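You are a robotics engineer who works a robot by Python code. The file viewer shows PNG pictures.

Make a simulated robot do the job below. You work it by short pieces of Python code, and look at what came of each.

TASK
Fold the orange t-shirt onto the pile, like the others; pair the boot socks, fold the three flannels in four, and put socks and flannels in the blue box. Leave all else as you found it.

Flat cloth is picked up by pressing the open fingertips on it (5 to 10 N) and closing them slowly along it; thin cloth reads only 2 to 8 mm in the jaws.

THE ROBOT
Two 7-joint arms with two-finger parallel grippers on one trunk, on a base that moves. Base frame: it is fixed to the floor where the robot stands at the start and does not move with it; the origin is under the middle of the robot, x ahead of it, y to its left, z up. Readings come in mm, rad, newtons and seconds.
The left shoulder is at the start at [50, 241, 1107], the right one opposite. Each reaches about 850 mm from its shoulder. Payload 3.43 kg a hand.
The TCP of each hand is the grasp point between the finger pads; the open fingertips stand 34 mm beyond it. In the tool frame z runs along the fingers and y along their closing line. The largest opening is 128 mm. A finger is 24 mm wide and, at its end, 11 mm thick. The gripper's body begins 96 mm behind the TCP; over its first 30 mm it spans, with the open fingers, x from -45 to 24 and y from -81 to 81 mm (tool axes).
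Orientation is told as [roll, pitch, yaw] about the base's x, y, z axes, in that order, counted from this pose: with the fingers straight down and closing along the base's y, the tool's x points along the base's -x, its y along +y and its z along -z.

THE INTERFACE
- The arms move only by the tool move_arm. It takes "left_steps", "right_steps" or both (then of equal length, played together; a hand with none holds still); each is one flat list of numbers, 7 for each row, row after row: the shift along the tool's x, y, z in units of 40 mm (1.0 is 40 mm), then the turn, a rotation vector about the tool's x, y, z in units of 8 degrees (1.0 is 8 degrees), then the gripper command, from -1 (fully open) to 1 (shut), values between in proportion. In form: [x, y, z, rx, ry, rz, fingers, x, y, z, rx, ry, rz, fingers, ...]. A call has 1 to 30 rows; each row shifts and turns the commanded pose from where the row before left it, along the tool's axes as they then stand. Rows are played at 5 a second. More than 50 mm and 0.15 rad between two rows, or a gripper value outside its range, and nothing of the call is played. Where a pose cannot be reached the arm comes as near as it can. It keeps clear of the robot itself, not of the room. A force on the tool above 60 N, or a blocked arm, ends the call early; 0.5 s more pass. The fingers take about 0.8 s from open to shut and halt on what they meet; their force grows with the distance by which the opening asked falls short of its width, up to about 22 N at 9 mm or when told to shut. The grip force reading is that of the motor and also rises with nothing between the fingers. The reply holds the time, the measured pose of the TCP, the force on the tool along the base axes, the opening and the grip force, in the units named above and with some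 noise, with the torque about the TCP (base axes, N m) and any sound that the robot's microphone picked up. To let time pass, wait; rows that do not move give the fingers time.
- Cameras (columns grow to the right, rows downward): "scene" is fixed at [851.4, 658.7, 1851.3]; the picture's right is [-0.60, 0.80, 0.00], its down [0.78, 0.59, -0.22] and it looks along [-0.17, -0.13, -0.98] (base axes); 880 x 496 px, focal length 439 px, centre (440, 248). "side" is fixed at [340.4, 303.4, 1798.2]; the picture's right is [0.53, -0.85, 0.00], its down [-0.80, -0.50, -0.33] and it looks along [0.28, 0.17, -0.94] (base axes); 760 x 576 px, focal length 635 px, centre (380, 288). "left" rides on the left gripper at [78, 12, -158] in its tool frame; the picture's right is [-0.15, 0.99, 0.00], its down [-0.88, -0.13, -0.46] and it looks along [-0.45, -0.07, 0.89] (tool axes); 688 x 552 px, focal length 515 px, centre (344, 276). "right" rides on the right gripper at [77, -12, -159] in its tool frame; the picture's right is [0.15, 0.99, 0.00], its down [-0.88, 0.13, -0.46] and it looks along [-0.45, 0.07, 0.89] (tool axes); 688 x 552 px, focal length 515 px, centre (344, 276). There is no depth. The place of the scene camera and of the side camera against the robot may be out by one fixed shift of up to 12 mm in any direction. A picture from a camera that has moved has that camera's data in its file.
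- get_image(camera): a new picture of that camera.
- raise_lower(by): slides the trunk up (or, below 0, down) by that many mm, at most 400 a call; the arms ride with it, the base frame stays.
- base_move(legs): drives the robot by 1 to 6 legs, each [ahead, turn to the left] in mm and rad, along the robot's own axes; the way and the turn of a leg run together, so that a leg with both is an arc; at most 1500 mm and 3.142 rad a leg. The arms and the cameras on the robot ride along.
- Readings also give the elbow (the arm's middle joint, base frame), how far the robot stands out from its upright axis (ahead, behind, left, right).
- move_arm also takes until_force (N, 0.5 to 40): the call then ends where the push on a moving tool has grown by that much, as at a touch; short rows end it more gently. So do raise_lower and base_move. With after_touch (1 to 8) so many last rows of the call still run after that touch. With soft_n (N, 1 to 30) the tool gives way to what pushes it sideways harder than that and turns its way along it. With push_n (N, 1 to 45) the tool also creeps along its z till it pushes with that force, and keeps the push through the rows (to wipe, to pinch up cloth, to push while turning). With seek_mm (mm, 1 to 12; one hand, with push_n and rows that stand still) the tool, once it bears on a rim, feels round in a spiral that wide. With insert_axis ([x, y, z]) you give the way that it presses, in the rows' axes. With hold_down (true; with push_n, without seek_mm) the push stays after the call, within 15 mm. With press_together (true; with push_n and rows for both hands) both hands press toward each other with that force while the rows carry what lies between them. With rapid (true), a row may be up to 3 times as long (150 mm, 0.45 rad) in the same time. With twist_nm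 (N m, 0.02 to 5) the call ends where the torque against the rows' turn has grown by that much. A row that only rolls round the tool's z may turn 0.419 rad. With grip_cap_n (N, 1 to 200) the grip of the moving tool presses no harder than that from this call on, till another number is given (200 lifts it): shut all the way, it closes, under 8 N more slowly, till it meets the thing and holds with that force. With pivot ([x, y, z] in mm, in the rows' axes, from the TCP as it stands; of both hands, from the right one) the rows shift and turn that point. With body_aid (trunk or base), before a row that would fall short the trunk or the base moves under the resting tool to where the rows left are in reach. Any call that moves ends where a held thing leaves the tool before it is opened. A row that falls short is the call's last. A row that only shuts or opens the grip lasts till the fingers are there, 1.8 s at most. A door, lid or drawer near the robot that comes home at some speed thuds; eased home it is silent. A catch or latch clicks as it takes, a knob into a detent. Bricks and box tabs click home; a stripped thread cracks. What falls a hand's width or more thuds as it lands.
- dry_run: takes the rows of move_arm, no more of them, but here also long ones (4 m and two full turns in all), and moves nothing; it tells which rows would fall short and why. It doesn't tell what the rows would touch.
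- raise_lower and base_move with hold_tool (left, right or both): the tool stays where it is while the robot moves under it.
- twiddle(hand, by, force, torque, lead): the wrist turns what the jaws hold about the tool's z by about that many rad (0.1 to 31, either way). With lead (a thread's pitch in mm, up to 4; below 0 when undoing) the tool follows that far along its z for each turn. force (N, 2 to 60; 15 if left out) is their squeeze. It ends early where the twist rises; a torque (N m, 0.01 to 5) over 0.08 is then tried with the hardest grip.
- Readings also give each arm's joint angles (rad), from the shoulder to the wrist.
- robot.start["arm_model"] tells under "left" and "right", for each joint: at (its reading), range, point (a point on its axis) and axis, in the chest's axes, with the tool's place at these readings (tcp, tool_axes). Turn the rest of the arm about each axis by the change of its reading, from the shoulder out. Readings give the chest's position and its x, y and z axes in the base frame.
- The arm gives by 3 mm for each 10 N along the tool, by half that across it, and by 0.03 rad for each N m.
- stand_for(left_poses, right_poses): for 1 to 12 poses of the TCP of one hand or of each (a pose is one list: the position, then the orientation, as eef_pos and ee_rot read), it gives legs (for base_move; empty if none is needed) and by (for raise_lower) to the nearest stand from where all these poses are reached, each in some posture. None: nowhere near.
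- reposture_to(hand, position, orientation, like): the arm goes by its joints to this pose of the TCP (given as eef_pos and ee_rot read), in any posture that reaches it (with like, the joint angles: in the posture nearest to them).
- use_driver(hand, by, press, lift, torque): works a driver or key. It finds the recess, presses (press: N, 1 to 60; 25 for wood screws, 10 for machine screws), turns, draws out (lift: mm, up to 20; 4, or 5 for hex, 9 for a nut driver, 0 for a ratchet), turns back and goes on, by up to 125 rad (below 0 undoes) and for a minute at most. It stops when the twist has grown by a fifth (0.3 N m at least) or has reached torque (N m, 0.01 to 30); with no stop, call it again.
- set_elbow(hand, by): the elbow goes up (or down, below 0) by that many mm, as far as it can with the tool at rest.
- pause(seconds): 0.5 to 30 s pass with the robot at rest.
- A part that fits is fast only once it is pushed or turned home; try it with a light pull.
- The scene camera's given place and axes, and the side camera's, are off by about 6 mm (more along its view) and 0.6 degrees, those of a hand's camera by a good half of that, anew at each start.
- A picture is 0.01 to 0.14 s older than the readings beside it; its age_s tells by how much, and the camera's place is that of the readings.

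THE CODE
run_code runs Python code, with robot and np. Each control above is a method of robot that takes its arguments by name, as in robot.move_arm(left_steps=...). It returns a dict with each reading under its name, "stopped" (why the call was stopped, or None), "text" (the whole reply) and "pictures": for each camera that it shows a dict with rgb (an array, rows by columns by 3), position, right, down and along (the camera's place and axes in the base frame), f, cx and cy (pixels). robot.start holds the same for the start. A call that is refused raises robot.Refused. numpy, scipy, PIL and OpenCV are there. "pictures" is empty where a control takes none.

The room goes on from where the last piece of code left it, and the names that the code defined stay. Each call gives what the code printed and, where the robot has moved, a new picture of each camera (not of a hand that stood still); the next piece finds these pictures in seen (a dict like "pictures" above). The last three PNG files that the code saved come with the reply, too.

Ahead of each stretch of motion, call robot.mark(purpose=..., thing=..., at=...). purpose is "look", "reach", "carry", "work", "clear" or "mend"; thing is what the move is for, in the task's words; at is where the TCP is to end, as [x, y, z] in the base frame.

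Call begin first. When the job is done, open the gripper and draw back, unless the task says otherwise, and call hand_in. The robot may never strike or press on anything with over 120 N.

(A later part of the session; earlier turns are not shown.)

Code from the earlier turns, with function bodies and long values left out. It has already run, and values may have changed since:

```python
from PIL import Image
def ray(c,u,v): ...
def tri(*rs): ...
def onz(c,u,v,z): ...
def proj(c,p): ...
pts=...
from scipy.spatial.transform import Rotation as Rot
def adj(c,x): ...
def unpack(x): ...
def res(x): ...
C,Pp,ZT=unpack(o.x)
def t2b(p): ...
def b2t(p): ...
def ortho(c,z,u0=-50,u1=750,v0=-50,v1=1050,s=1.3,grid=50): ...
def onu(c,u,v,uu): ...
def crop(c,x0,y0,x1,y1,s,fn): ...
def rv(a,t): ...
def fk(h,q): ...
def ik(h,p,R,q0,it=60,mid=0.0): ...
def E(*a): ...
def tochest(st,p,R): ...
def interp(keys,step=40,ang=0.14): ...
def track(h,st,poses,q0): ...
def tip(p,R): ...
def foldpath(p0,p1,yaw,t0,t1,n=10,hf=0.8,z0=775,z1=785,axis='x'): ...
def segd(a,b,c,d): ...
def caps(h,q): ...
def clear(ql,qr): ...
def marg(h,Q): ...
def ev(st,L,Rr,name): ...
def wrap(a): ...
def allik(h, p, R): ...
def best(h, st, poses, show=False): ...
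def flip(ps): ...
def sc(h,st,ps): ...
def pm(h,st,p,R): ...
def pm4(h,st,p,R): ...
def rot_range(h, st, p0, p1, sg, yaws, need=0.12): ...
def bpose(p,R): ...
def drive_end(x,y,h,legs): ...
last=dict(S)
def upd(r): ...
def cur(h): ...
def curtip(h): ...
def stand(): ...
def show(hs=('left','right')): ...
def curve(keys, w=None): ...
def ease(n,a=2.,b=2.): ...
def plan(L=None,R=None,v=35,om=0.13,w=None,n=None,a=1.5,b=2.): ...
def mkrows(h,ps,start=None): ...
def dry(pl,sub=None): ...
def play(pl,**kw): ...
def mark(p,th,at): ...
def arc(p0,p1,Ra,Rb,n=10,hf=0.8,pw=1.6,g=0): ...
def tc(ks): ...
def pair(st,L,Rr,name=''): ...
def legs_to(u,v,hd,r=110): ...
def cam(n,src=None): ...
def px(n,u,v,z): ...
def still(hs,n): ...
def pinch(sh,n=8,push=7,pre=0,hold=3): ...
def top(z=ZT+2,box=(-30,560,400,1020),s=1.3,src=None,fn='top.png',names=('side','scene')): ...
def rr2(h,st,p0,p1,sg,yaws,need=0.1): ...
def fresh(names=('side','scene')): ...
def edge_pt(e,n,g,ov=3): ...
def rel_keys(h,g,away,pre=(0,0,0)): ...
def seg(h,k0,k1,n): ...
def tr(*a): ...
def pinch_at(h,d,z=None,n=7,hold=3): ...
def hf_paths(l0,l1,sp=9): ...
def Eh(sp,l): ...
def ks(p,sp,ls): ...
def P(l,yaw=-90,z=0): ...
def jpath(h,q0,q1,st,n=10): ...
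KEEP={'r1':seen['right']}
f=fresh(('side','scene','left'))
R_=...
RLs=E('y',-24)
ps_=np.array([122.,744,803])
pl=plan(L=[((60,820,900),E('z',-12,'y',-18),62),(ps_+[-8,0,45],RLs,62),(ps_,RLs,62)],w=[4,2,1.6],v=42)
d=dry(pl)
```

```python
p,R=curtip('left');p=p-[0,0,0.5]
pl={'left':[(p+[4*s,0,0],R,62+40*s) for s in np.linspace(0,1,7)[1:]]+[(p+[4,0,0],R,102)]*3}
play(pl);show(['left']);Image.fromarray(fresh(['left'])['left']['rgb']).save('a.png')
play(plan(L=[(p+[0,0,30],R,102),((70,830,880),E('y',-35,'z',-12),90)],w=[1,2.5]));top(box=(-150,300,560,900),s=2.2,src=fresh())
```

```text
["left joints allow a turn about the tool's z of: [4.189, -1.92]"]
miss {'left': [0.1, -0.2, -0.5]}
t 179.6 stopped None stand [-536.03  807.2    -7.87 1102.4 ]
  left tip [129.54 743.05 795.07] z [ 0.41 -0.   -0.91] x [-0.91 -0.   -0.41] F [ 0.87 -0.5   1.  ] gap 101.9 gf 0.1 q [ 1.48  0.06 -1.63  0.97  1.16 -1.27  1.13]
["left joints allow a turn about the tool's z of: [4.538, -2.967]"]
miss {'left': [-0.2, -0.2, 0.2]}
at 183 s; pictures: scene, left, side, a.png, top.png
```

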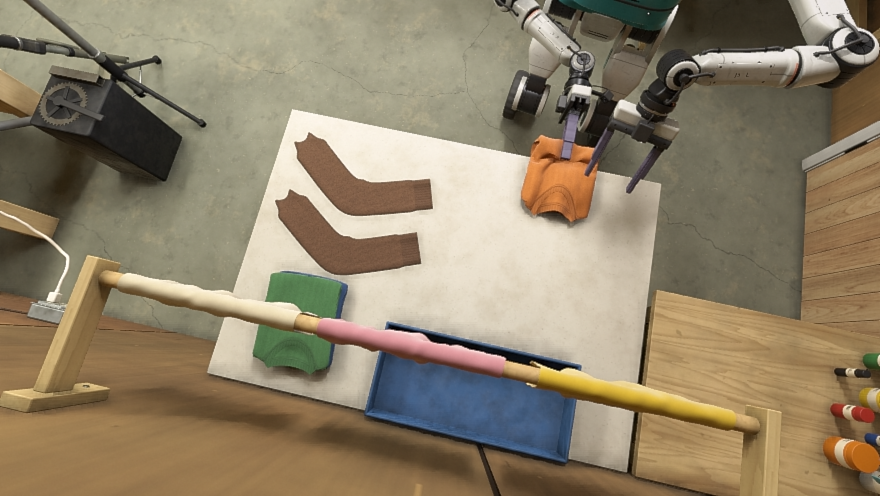

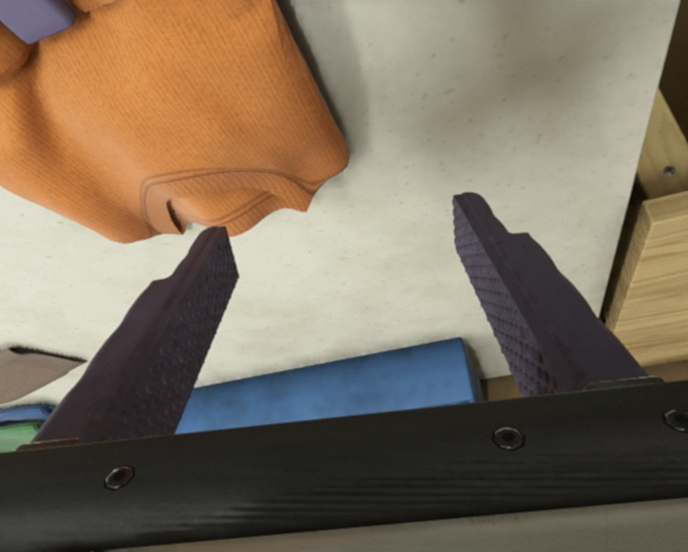

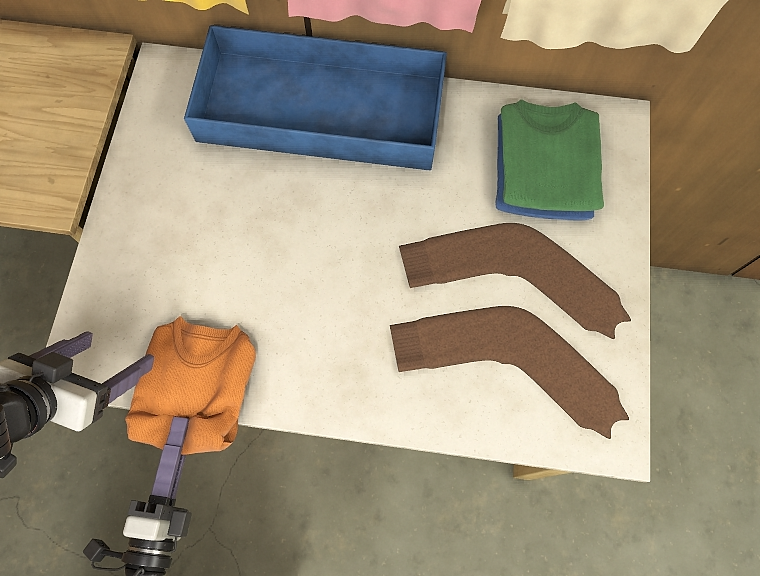

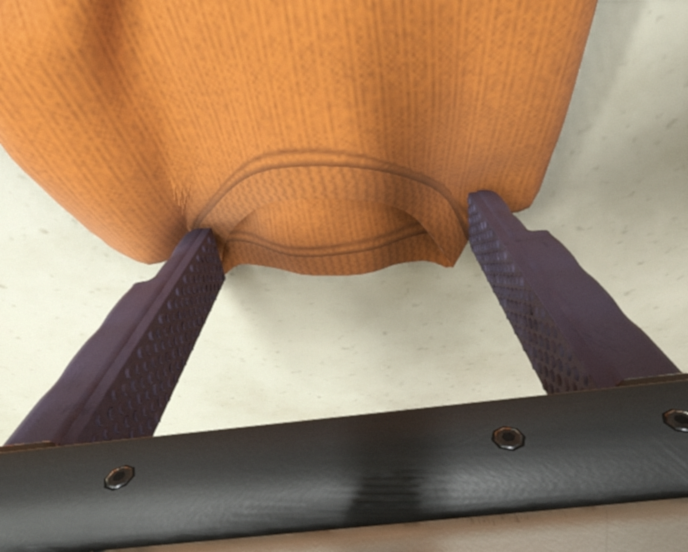

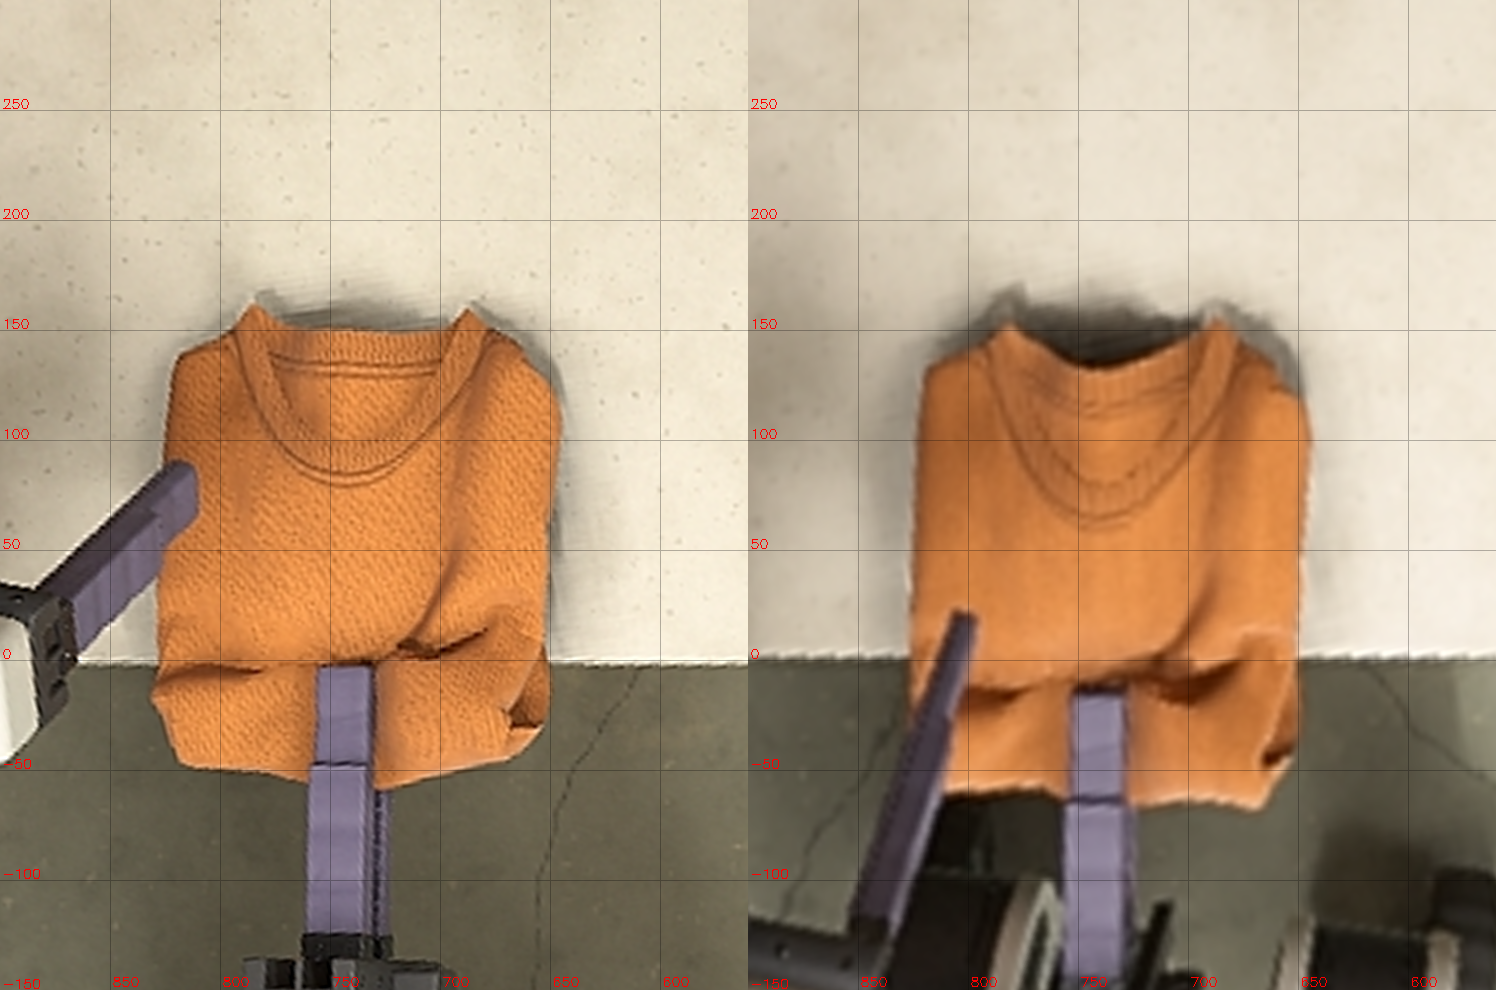

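```python
pR,RR=curtip('right')
GL=P(87,-90,-8);GR=P(87,90,8)
R_=[((-8,740.7,784),RR,80),((-75,735,782),RR,90),((-115,700,785),P(87,-90,3)@Rot.from_euler('z',-60,degrees=True).as_matrix(),90),((-115,672,785),P(87,-90,6)@Rot.from_euler('z',-130,degrees=True).as_matrix(),90),((-100,669,785),GR,95)]
pL,RL=curtip('left')
L=[(pL+[-15,10,0],E('z',-8,'y',-37,'z',-10),90),((0,860,875),E('z',-20,'y',-45,'z',-10),90),((-80,865,845),E('z',-50,'y',-62,'z',-10),90),((-112,835,800),E('z',-80,'y',-82,'z',-9),90),((-100,813,785),GL,95)]
print('roll sign check',Rot.from_matrix(R_[3][1].T@GR).as_rotvec(),last['right_joint angles'])
pl=plan(L=L,R=R_,w=[3,3,7,8,6],v=42,om=0.148);d=dry(pl)
Q,er=track('right',stand(),tc(pl['right']),last['right_joint angles']);print(er.max(0),Q[::6])
```

```text
roll sign check [-0.02 -0.03 -0.87] [0.124, 0.183, -0.993, 1.744, -1.23, -0.883, 2.991]
dry 30 rows: left hand would fall short: row 18, 19, 20, 21, 22, 23, 24 (row 18: the arm would meet the robot's body; short by 4.0 mm and 0.035 rad; another posture of the arm reaches the last pose; with body_aid the robot looks for a place from which the rows are in reach)
right hand would fall short: row 5, 6, 7 (row 5: the arm would meet the robot's body; short by 16.0 mm and 0.0 rad; another posture of the arm reaches the last pose; with body_aid the robot looks for a place from which the rows are in reach)
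[0.14 0.  ] [[-0.21 -0.18 -0.54  1.74 -1.51 -0.37  2.82]
 [-0.31  0.04 -0.72  1.88 -1.58 -0.56  2.97]
 [-0.3   0.31 -0.83  2.02 -1.49 -0.7   2.19]
 [-0.19  0.5  -0.92  2.06 -1.41 -0.78  1.41]
 [-0.09  0.62 -1.01  2.08 -1.34 -0.84  0.61]]
at 186 s; pictures: scene, side
```

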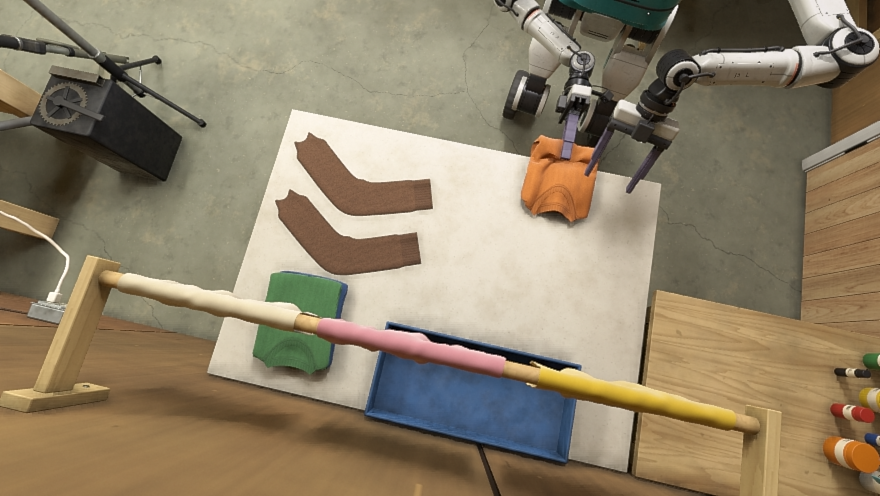

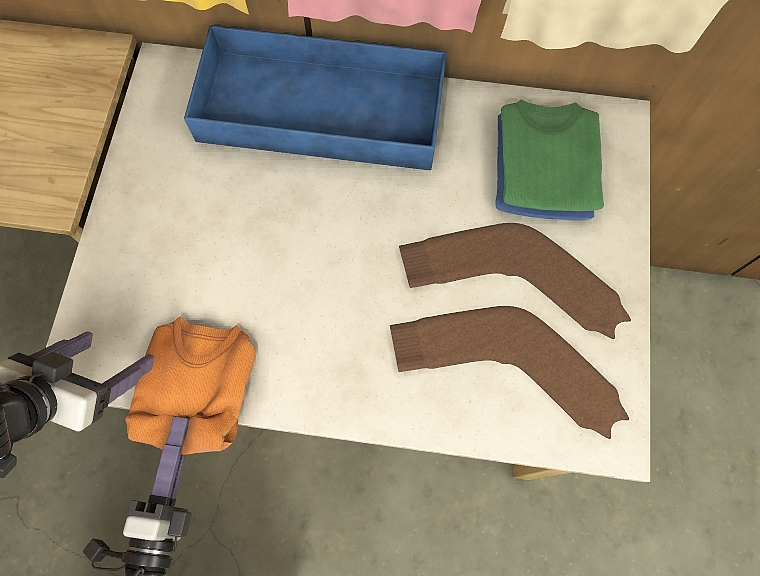

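```python
rz=lambda d:Rot.from_euler('z',d,degrees=True).as_matrix()
R_=[((-10,740.7,784),RR,80),((-70,722,783),P(86,-90,5),85),((-84,695,785),P(85,-90,8)@rz(-60),85),((-84,675,785),P(85,-90,8)@rz(-130),85),((-80,672,785),GR,95)]
L=[(pL+[-10,10,0],E('z',-8,'y',-37,'z',-10),90),((15,860,880),E('z',-20,'y',-45,'z',-12),90),((-50,865,860),E('z',-55,'y',-60,'z',-14),90),((-82,835,810),E('z',-85,'y',-80,'z',-13),90),((-80,810,785),P(87,-90,-10),95)]
pl=plan(L=L,R=R_,w=[3,3,7,8,6],v=42,om=0.148);d=dry(pl)
if 'fall short' not in d['text']:
    mark('reach','orange t-shirt',tip(*R_[-1][:2])[0]);play(pl);show();top(box=(-150,300,560,900),s=2.2,src=fresh())
```

```text
dry 30 rows: every row is in reach
["left joints allow a turn about the tool's z of: [3.491, -2.967]", "right joints allow a turn about the tool's z of: [3.142, -3.316]"]
miss {'left': [0.1, 0.0, 0.2], 'right': [0.1, -0.3, -0.1]}
t 196.6 stopped None stand [-536.03  807.2    -7.87 1105.5 ]
  left tip [-79.85 810.02 785.2 ] z [ 0.98 -0.18 -0.06] x [ 0.18  0.98 -0.  ] F [ 4.45  0.64 -1.2 ] gap 95.9 gf 0.1 q [ 0.87  0.39 -2.08  1.97 -0.81 -1.85  0.35]
  right tip [-79.85 671.69 784.87] z [ 0.99  0.14 -0.05] x [ 0.14 -0.99  0.  ] F [ 2.1   3.22 -2.5 ] gap 94.6 gf 0.0 q [ 0.28  0.7  -1.35  2.02 -1.19 -1.04  0.16]
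at 197 s; pictures: scene, right, left, side, top.png
```

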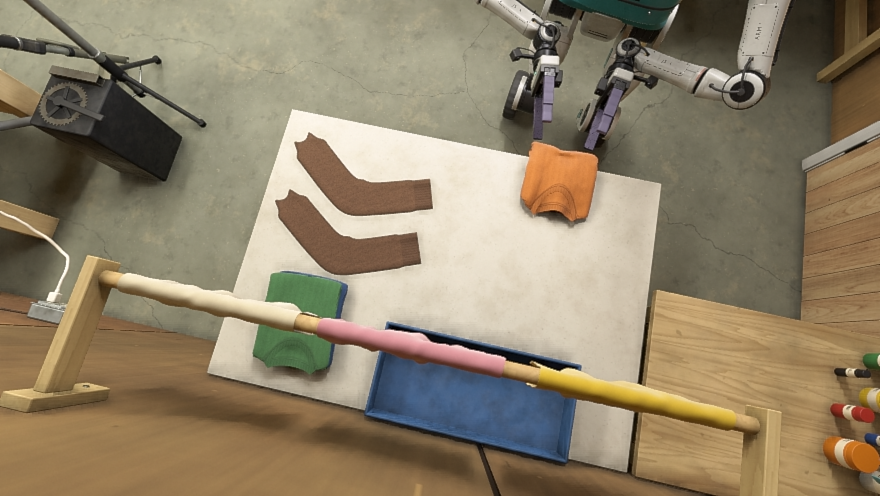

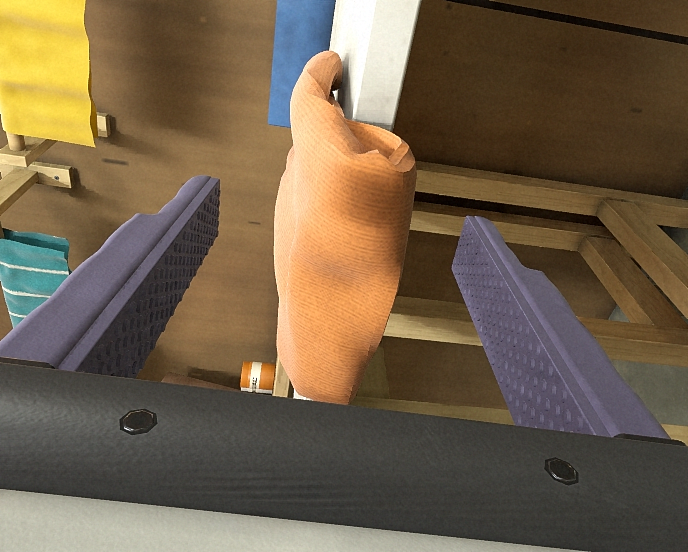

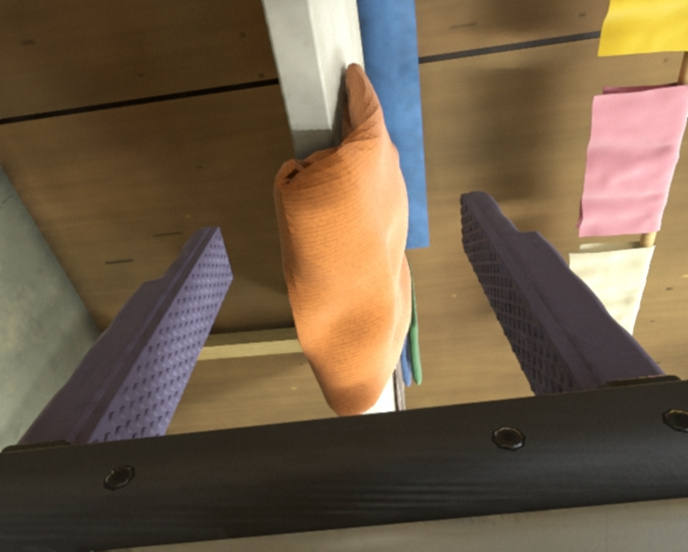

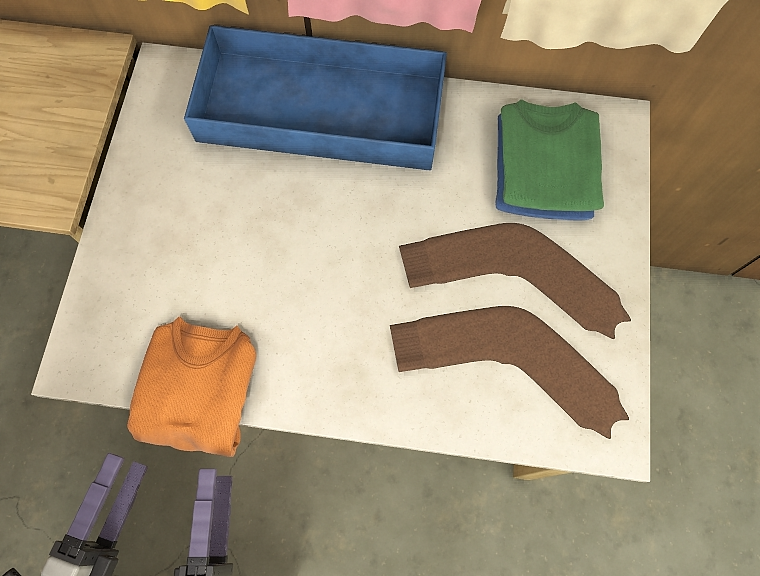

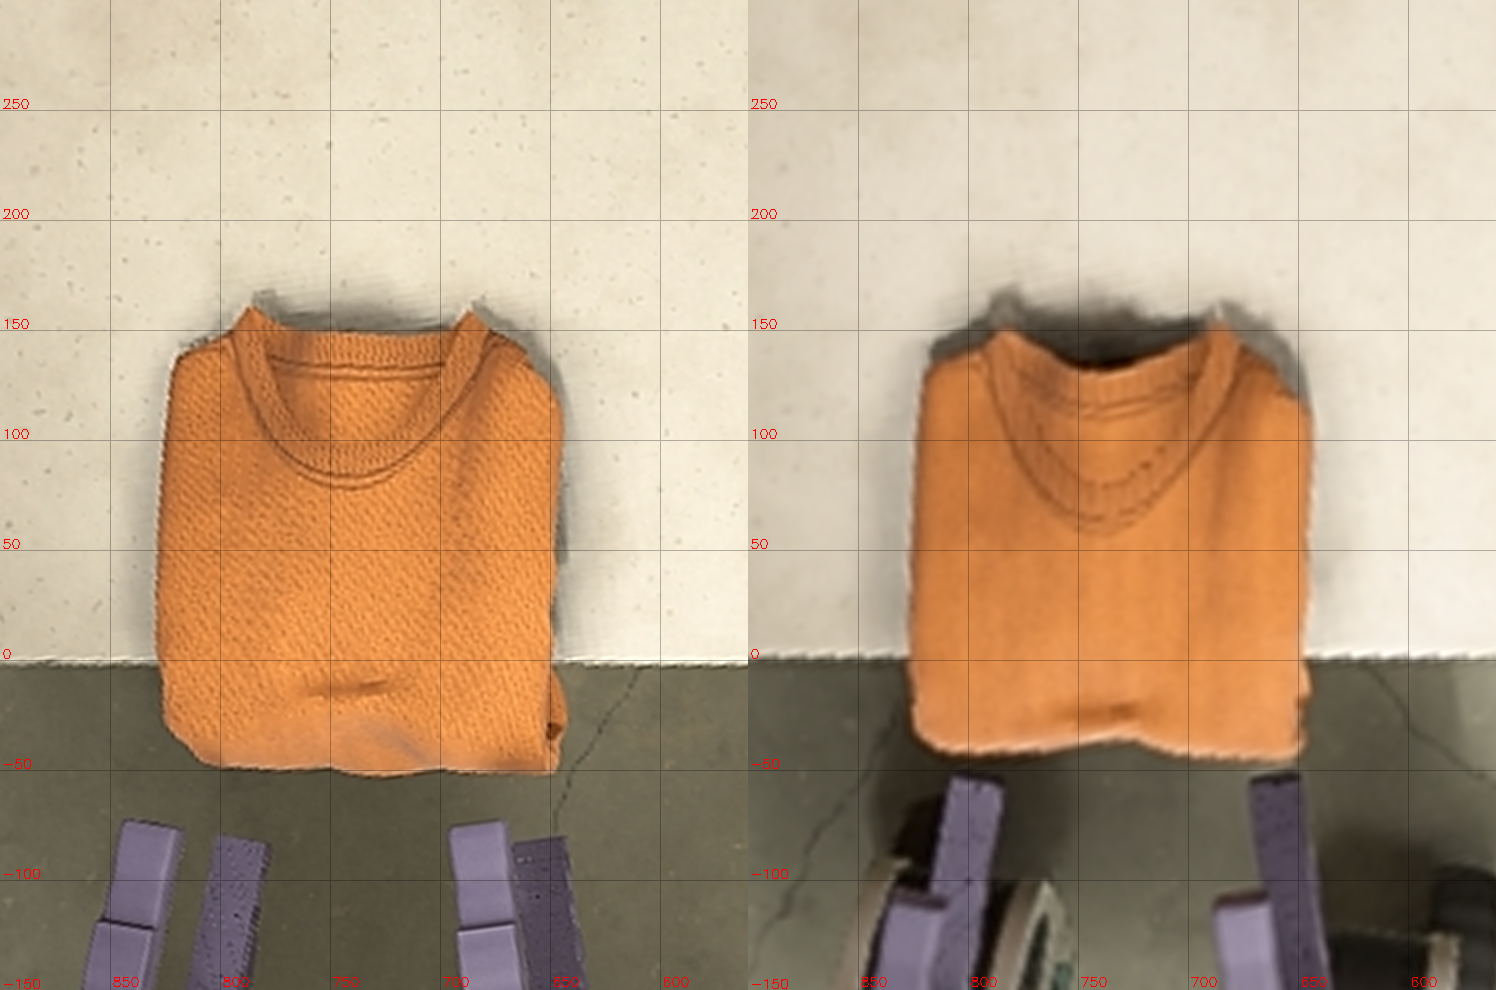

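```python
KEEP['l3']=seen['left'];KEEP['r3']=seen['right']
GL=P(87,-90,-10);GR=P(87,90,9)
pl=plan(L=[((-50,799,779),GL,95),((-9,791,779),GL,95)],R=[((-50,677,779),GR,95),((-9,684,779),GR,95)],v=25,w=[1,1.3])
for s in np.linspace(0,1,8)[1:]:
    pl['left'].append((np.array([-9+s,791,779+8*s]),GL,95*(1-s)));pl['right'].append((np.array([-9+s,684,779+8*s]),GR,95*(1-s)))
for h in pl: pl[h]+=[pl[h][-1]]*3
d=dry(pl)
if 'fall short' not in d['text']:
    mark('reach','orange t-shirt',tip((-8,684,787),GR)[0]);play(pl);show()
```

```text
dry 15 rows: every row is in reach
["left joints allow a turn about the tool's z of: [3.84, -2.967]", "right joints allow a turn about the tool's z of: [3.491, -3.84]"]
miss {'left': [0.2, -0.0, 0.1], 'right': [0.0, 0.4, -0.2]}
t 200.2 stopped None stand [-536.03  807.2    -7.87 1105.6 ]
  left tip [ -7.78 790.96 787.07] z [ 0.98 -0.17 -0.05] x [0.17 0.99 0.  ] F [ 5.03  1.69 -1.7 ] gap 10.1 gf 20.9 q [ 0.89  0.4  -1.93  1.82 -0.74 -1.64  0.34]
  right tip [ -7.99 684.45 786.84] z [ 0.99  0.15 -0.05] x [ 0.15 -0.99 -0.01] F [ 2.55  3.24 -0.4 ] gap 8.8 gf 21.6 q [ 0.42  0.59 -1.3   1.85 -1.06 -0.92  0.16]
at 200 s; pictures: scene, right, left, side
```

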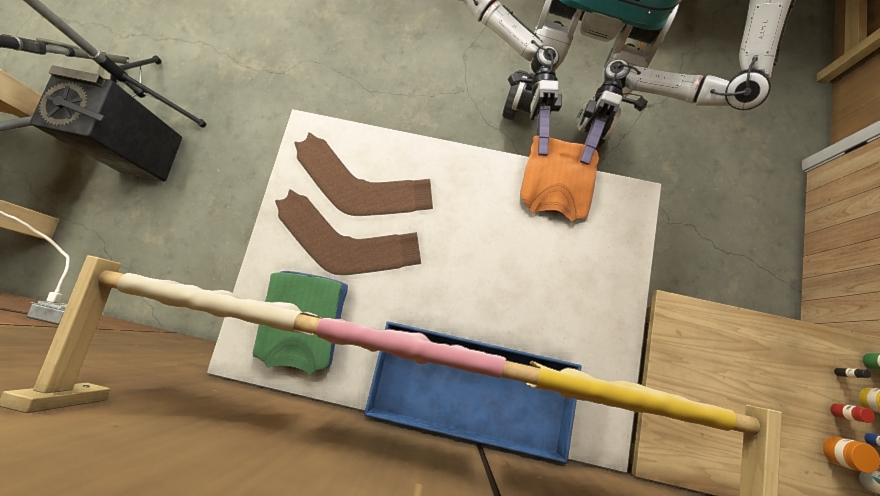

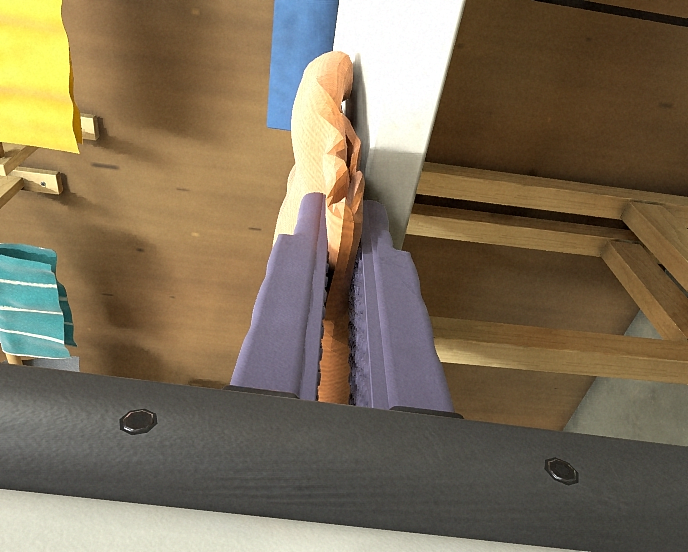

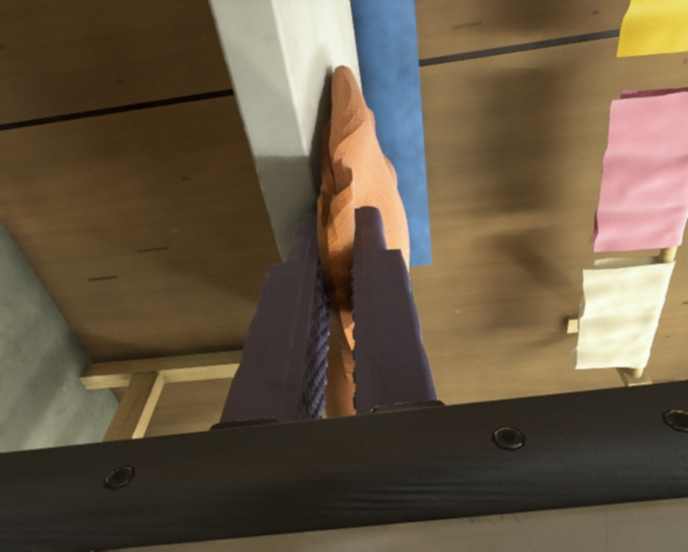

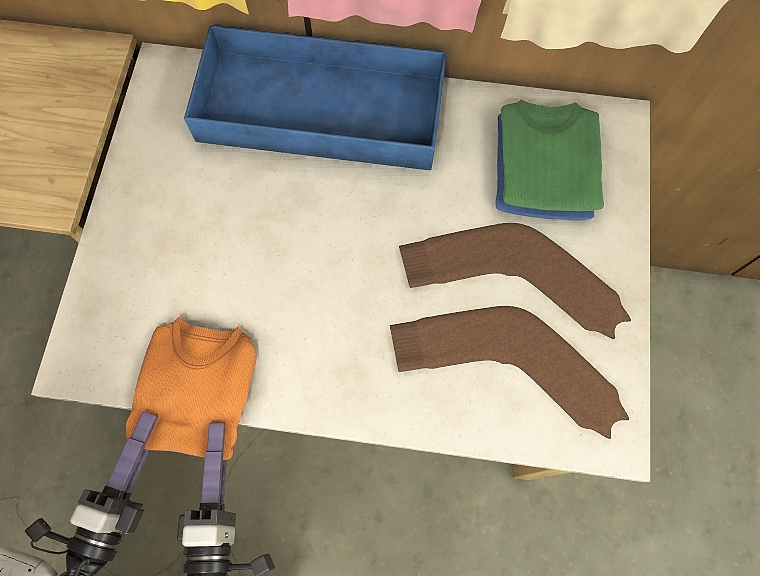

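```python
KEEP['l4']=seen['left']
for nm,a in dict(foot1=(204,124),foot2=(158,61),boxfoot=(166,180),boxfoot2=(182,136)).items(): print(nm,px('scene',*a,0))
print('box top',px('scene',95,135,700),px('scene',112,80,700))
for k in('pNR','pNL','pFR','pFL'):
    a,b=pts[k];print(k,tr(('scene',a[0]/2,a[1]/2),('side',b[0]/2,b[1]/2)))
print('collar',tr(('scene',534/2,735/2),('side',1152/2,204/2)),tr(('scene',620/2,748/2),('side',1043/2,199/2)))
def two(c,dl,yaw=0,gL=None,gR=None,hw=53,g=0):
    Rz=rz(yaw);Ry=Rot.from_euler('y',dl,degrees=True).as_matrix();c=np.array(c,float)
    return (c+Rz@[0,hw,0],Rz@Ry@(GL if gL is None else gL),g),(c-Rz@[0,hw,0],Rz@Ry@(GR if gR is None else gR),g)
def twos(ks,**kw):
    o=[two(*k,**kw) for k in ks];return [a for a,b in o],[b for a,b in o]
for stB in[(-195,255,0,1106),(-195,235,0,1106),(-210,220,2,1106)]:
    L,R_=twos([((330,230,1000),45,0),((560,190,1000),15,4),((650,192,965),8,4),((570,188,880),18,4),((487,183,832),24,4)])
    a=best('left',stB,interp(tc(L)))[0];b=best('right',stB,interp(tc(R_)))[0];print(stB,a[0],b[0],None if a[1] is None or b[1] is None else min(clear(x,y) for x,y in zip(a[1],b[1])))
Image.fromarray(np.hstack([ortho(cam(n),812,380,720,30,340,s=2.4) for n in('side','scene')])).save('top.png')
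```

```text
foot1 [-218.63 -763.06    0.  ]
foot2 [ -485.68 -1088.18     0.  ]
boxfoot [  79.63 -839.6     0.  ]
boxfoot2 [-139.59 -842.31    0.  ]
box top [ 160.47 -569.8   700.  ] [ -16.19 -588.16  700.  ]
pNR (array([444.91,  90.78, 811.69]), [1.5, 1.5])
pNL (array([430.75, 263.85, 815.3 ]), [0.9, 0.9])
pFR (array([637.35, 106.5 , 812.41]), [0.4, 0.4])
pFL (array([627.81, 283.95, 811.36]), [0.8, 0.8])
collar (array([655.74, 147.3 , 812.77]), [0.6, 0.6]) (array([648.42, 247.18, 811.44]), [0.5, 0.5])
(-195, 255, 0, 1106) 0.39 0.4 59.03852466796363
(-195, 235, 0, 1106) 0.44 0.43 59.02998835917283
(-210, 220, 2, 1106) 0.37 0.48 59.04336318909283
at 200 s; pictures: top.png
```

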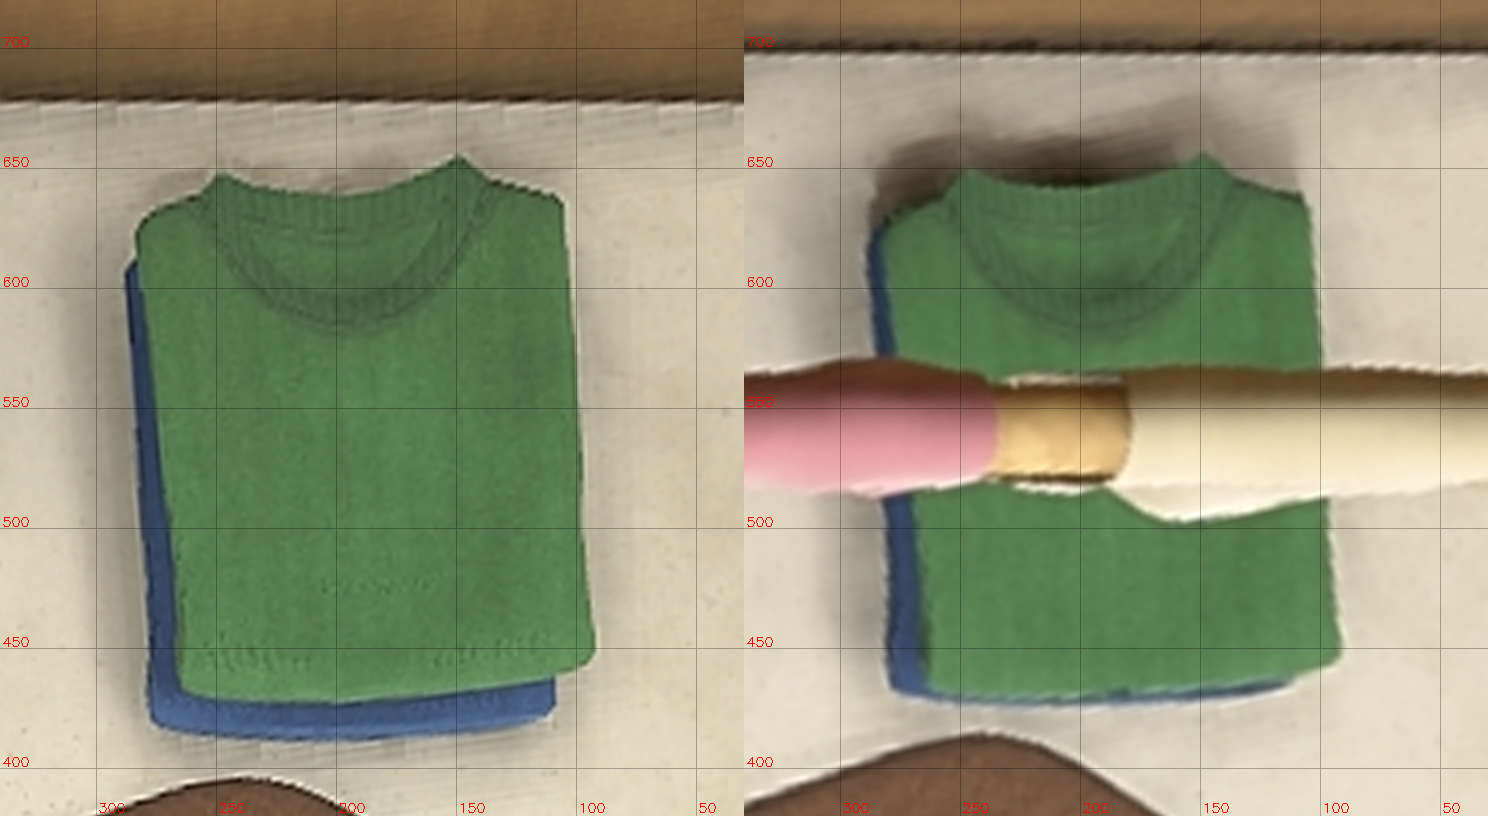

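```python
L,R_=twos([((2,737.5,835),18,0),((25,738,905),38,-1),((35,736,965),50,-3),((20,733,1010),52,-4)])
pl=plan(L=L,R=R_,v=28);d=dry(pl)
if 'fall short' not in d['text']:
    mark('carry','orange t-shirt',(330,190,1030));play(pl);show()
    f=fresh(('scene',));crop(f['scene'],490,80,650,200,6,'a.png')
    lg=legs_to(-205,245,0,r=130);print(lg)
```

```text
dry 12 rows: every row is in reach
["left joints allow a turn about the tool's z of: [2.793, -3.491]", "right joints allow a turn about the tool's z of: [3.665, -2.618]"]
miss {'left': [-0.2, 0.7, -0.0], 'right': [-0.1, 0.9, 0.5]}
t 203.1 stopped None stand [-536.03  807.2    -7.87 1105.5 ]
  left tip [  23.49  786.53 1009.96] z [ 0.55 -0.22 -0.81] x [ 0.18  0.97 -0.14] F [ 4.36 -0.53 -0.3 ] gap 9.2 gf 19.0 q [ 1.51  0.44 -1.09  1.85  1.06 -1.72 -0.33]
  right tip [  16.22  681.05 1010.49] z [ 0.57  0.11 -0.81] x [ 0.03 -0.99 -0.12] F [ 1.13  0.81 -1.7 ] gap 8.5 gf 22.2 q [ 1.38  0.37 -0.92  1.81  0.98 -1.78 -0.56]
[[0.0, -1.0210189617149827], [528.6577618370799, 0.0], [150.5807519912651, 1.1583134768558854]]
at 203 s; pictures: scene, right, left, side, a.png
```

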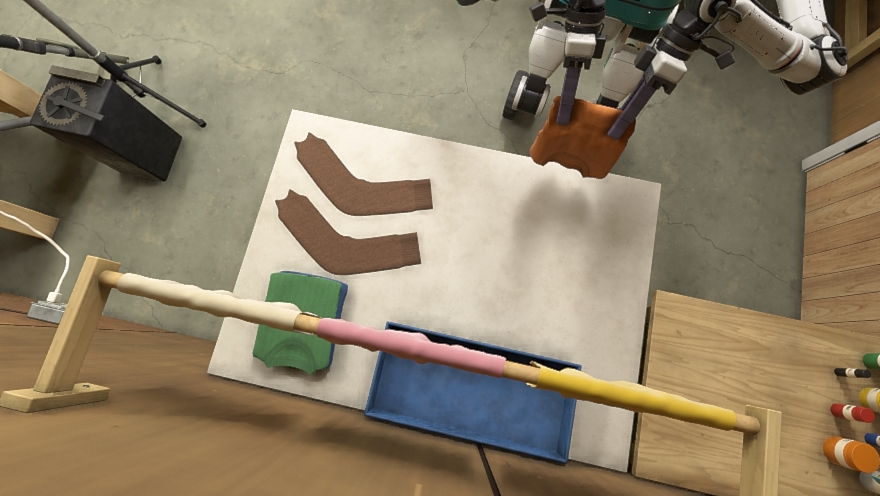

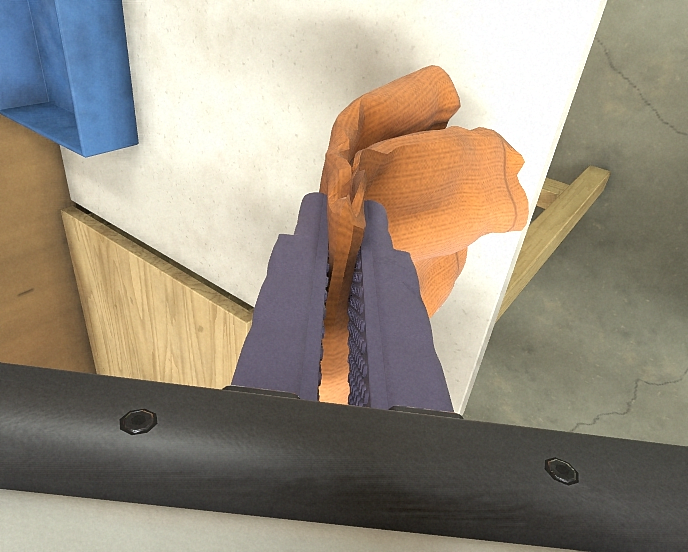

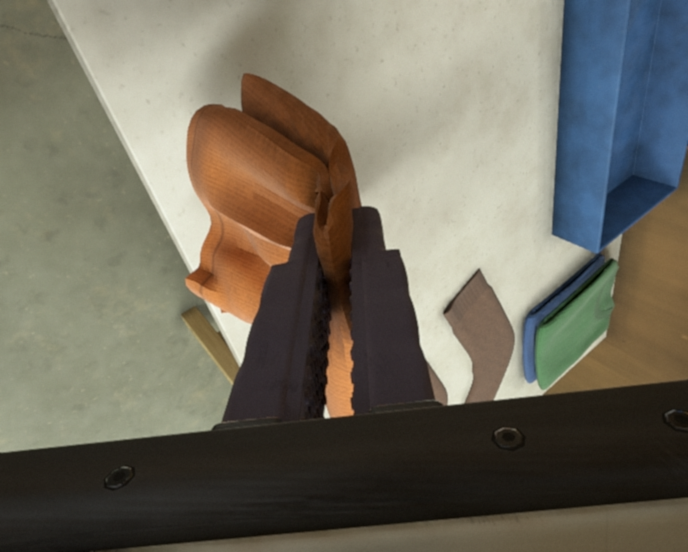

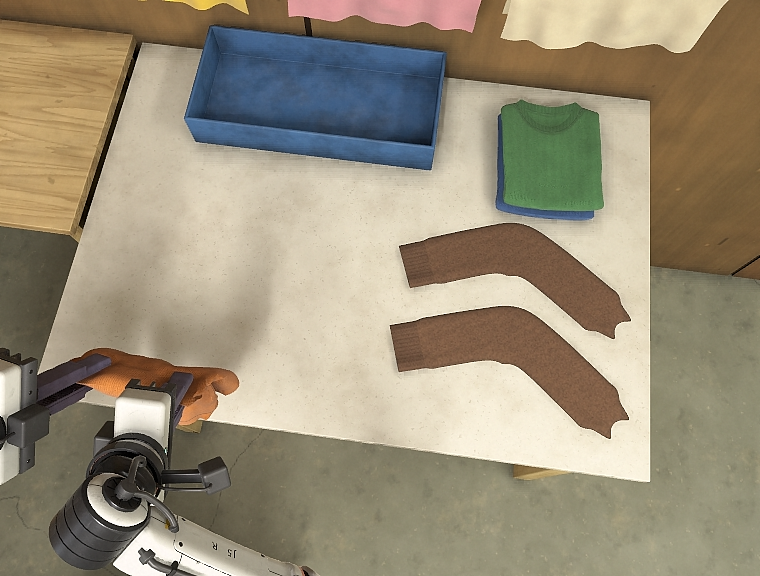

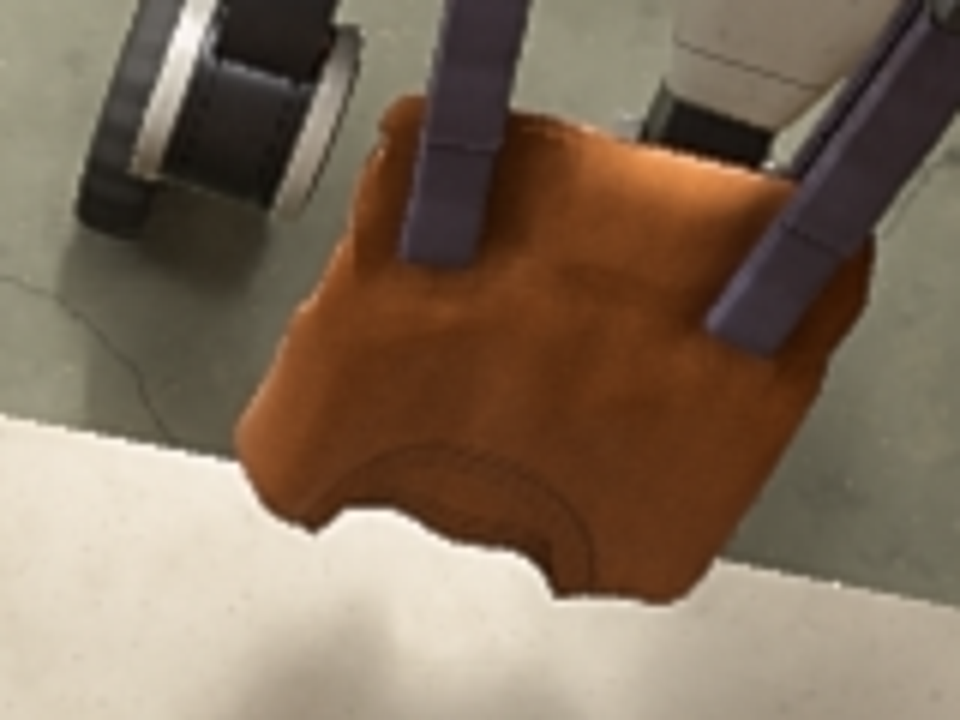

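```python
r=upd(robot.base_move(legs=lg));show();print([l for l in r['text'].split('\n') if not l.startswith(('left_','right_'))])
```

```text
t 215.3 stopped None stand [-192.91  258.51    2.05 1105.5 ]
  left tip [ 357.01  332.79 1009.95] z [ 0.58 -0.12 -0.81] x [ 0.01  0.99 -0.14] F [3.32 0.81 0.4 ] gap 9.0 gf 18.7 q [ 1.51  0.44 -1.09  1.85  1.06 -1.72 -0.33]
  right tip [ 368.1   226.97 1010.41] z [ 0.54  0.21 -0.81] x [ 0.2  -0.97 -0.12] F [ 1.08  1.93 -1.9 ] gap 8.4 gf 21.9 q [ 1.38  0.38 -0.92  1.81  0.98 -1.78 -0.56]
['time_s: 215.3', 'trunk travel left (down, up): [-277.0, 124.0]', 'robot x, y, heading: [315.3, 116.0, 0.457]', 'stands out: [580.0, 280.0, 420.0, 410.0]', 'chest position: [314.5, 114.1, 1105.5]', 'chest axes: [[0.898, 0.44, 0.0001], [-0.44, 0.898, 0.0002], [0.0, -0.0002, 1.0]]']
at 215 s; pictures: scene, right, left, side
```

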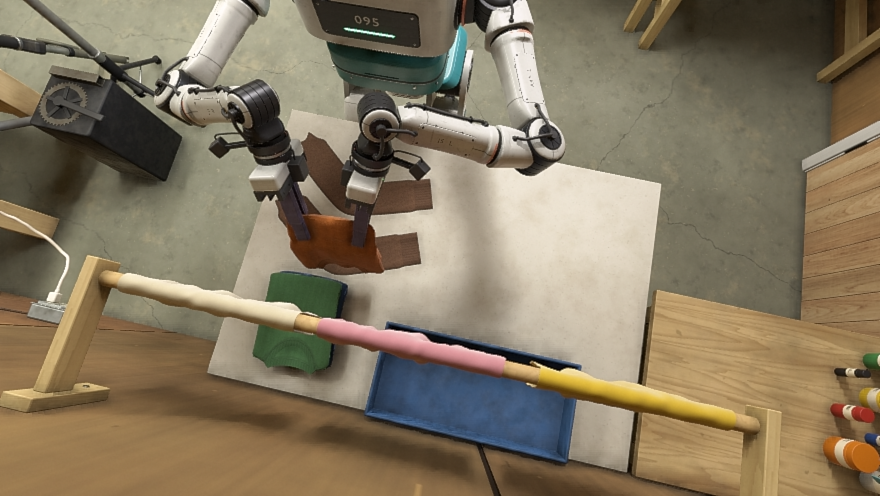

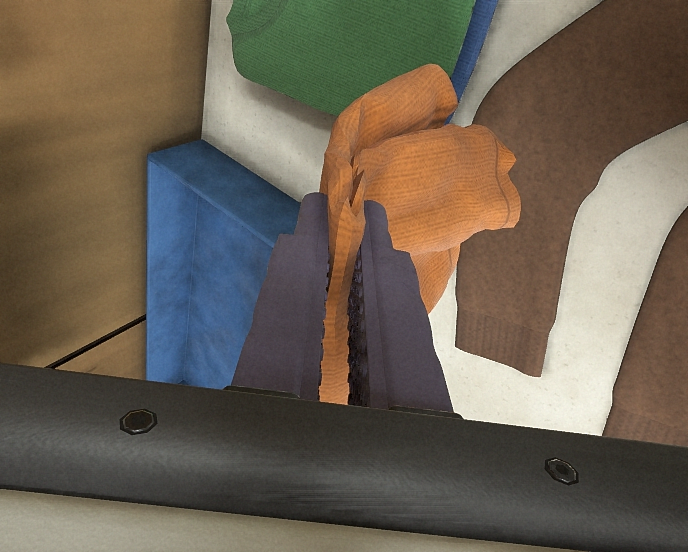

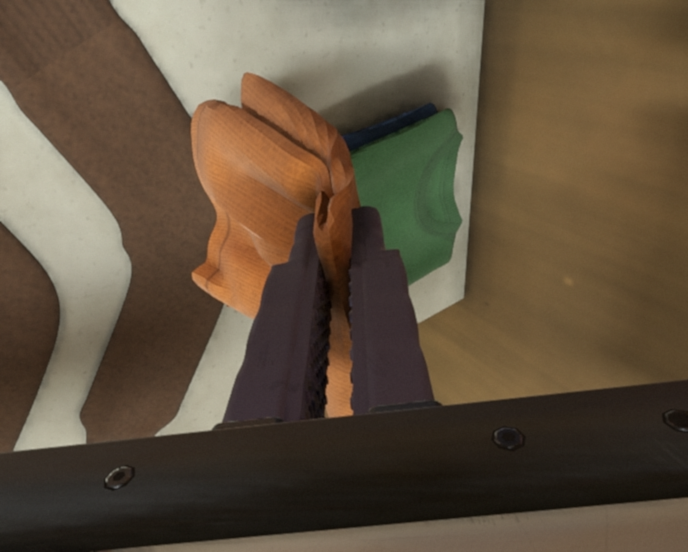

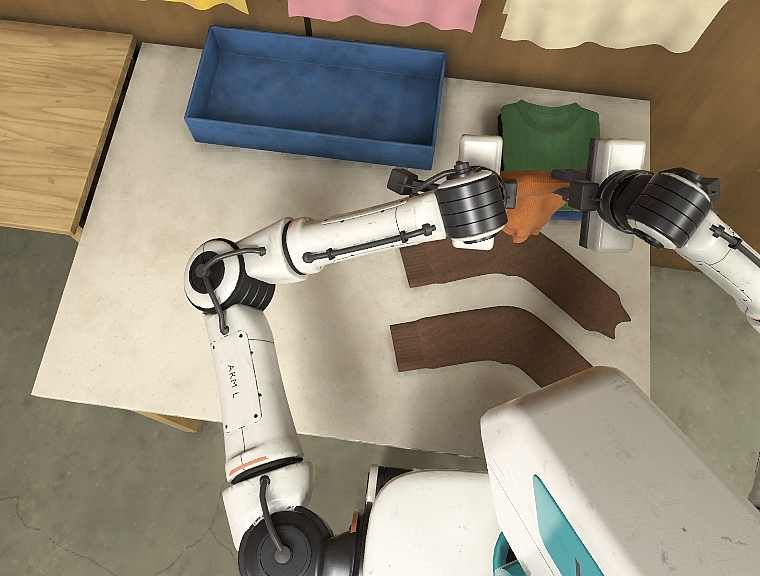

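```python
c4=KEEP['l4'];c2=KEEP['r2']
for nm,a in dict(crTL=(672,264),crBL=(582,268),crBR=(577,367),crTR=(647,369),pkBL=(610,99),pkBR=(594,250),pkTR=(676,247),yBR=(618,57)).items(): print(nm,onu(c4,*a,520),onu(c4,*a,533))
cs=C['side'];cc=C['scene']
print('crBL',b2t(tri(ray(c4,582,268),ray(cs,1003/2,77/2))[0]),'crBR',b2t(tri(ray(c4,577,367),ray(cs,1380/2,102/2))[0]))
print('pkBL',b2t(tri(ray(c4,610,99),ray(cs,577/2,30/2))[0]),'pkBR',b2t(tri(ray(c4,594,250),ray(cs,946/2,65/2))[0]),'yBR',b2t(tri(ray(c4,618,57),ray(cs,497/2,28/2))[0]))
crop(c4,540,0,688,400,3,'a.png');crop(c2,470,0,688,440,3,'b.png')
```

```text
crTL [ 520.    324.34 1249.13] [ 533.    313.7  1257.29]
crBL [ 520.    336.41 1104.59] [ 533.    325.99 1110.07]
crBR [ 520.     91.77 1122.94] [ 533.     76.82 1128.77]
crTR [ 520.     68.36 1256.76] [ 533.     52.98 1265.05]
pkBL [ 520.    620.41 1108.57] [ 533.    615.24 1114.12]
pkBR [ 520.    371.06 1119.46] [ 533.    361.28 1125.22]
pkTR [ 520.    358.7  1248.04] [ 533.    348.69 1256.17]
yBR [ 520.    674.27 1110.63] [ 533.    670.1  1116.22]
crBL [ 524.46  330.03 1106.15] crBR [ 522.38   85.79 1124.06]
pkBL [ 520.16  620.38 1108.65] pkBR [ 518.24  369.82 1118.34] yBR [ 514.89  675.57 1108.29]
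at 215 s; pictures: a.png, b.png
```

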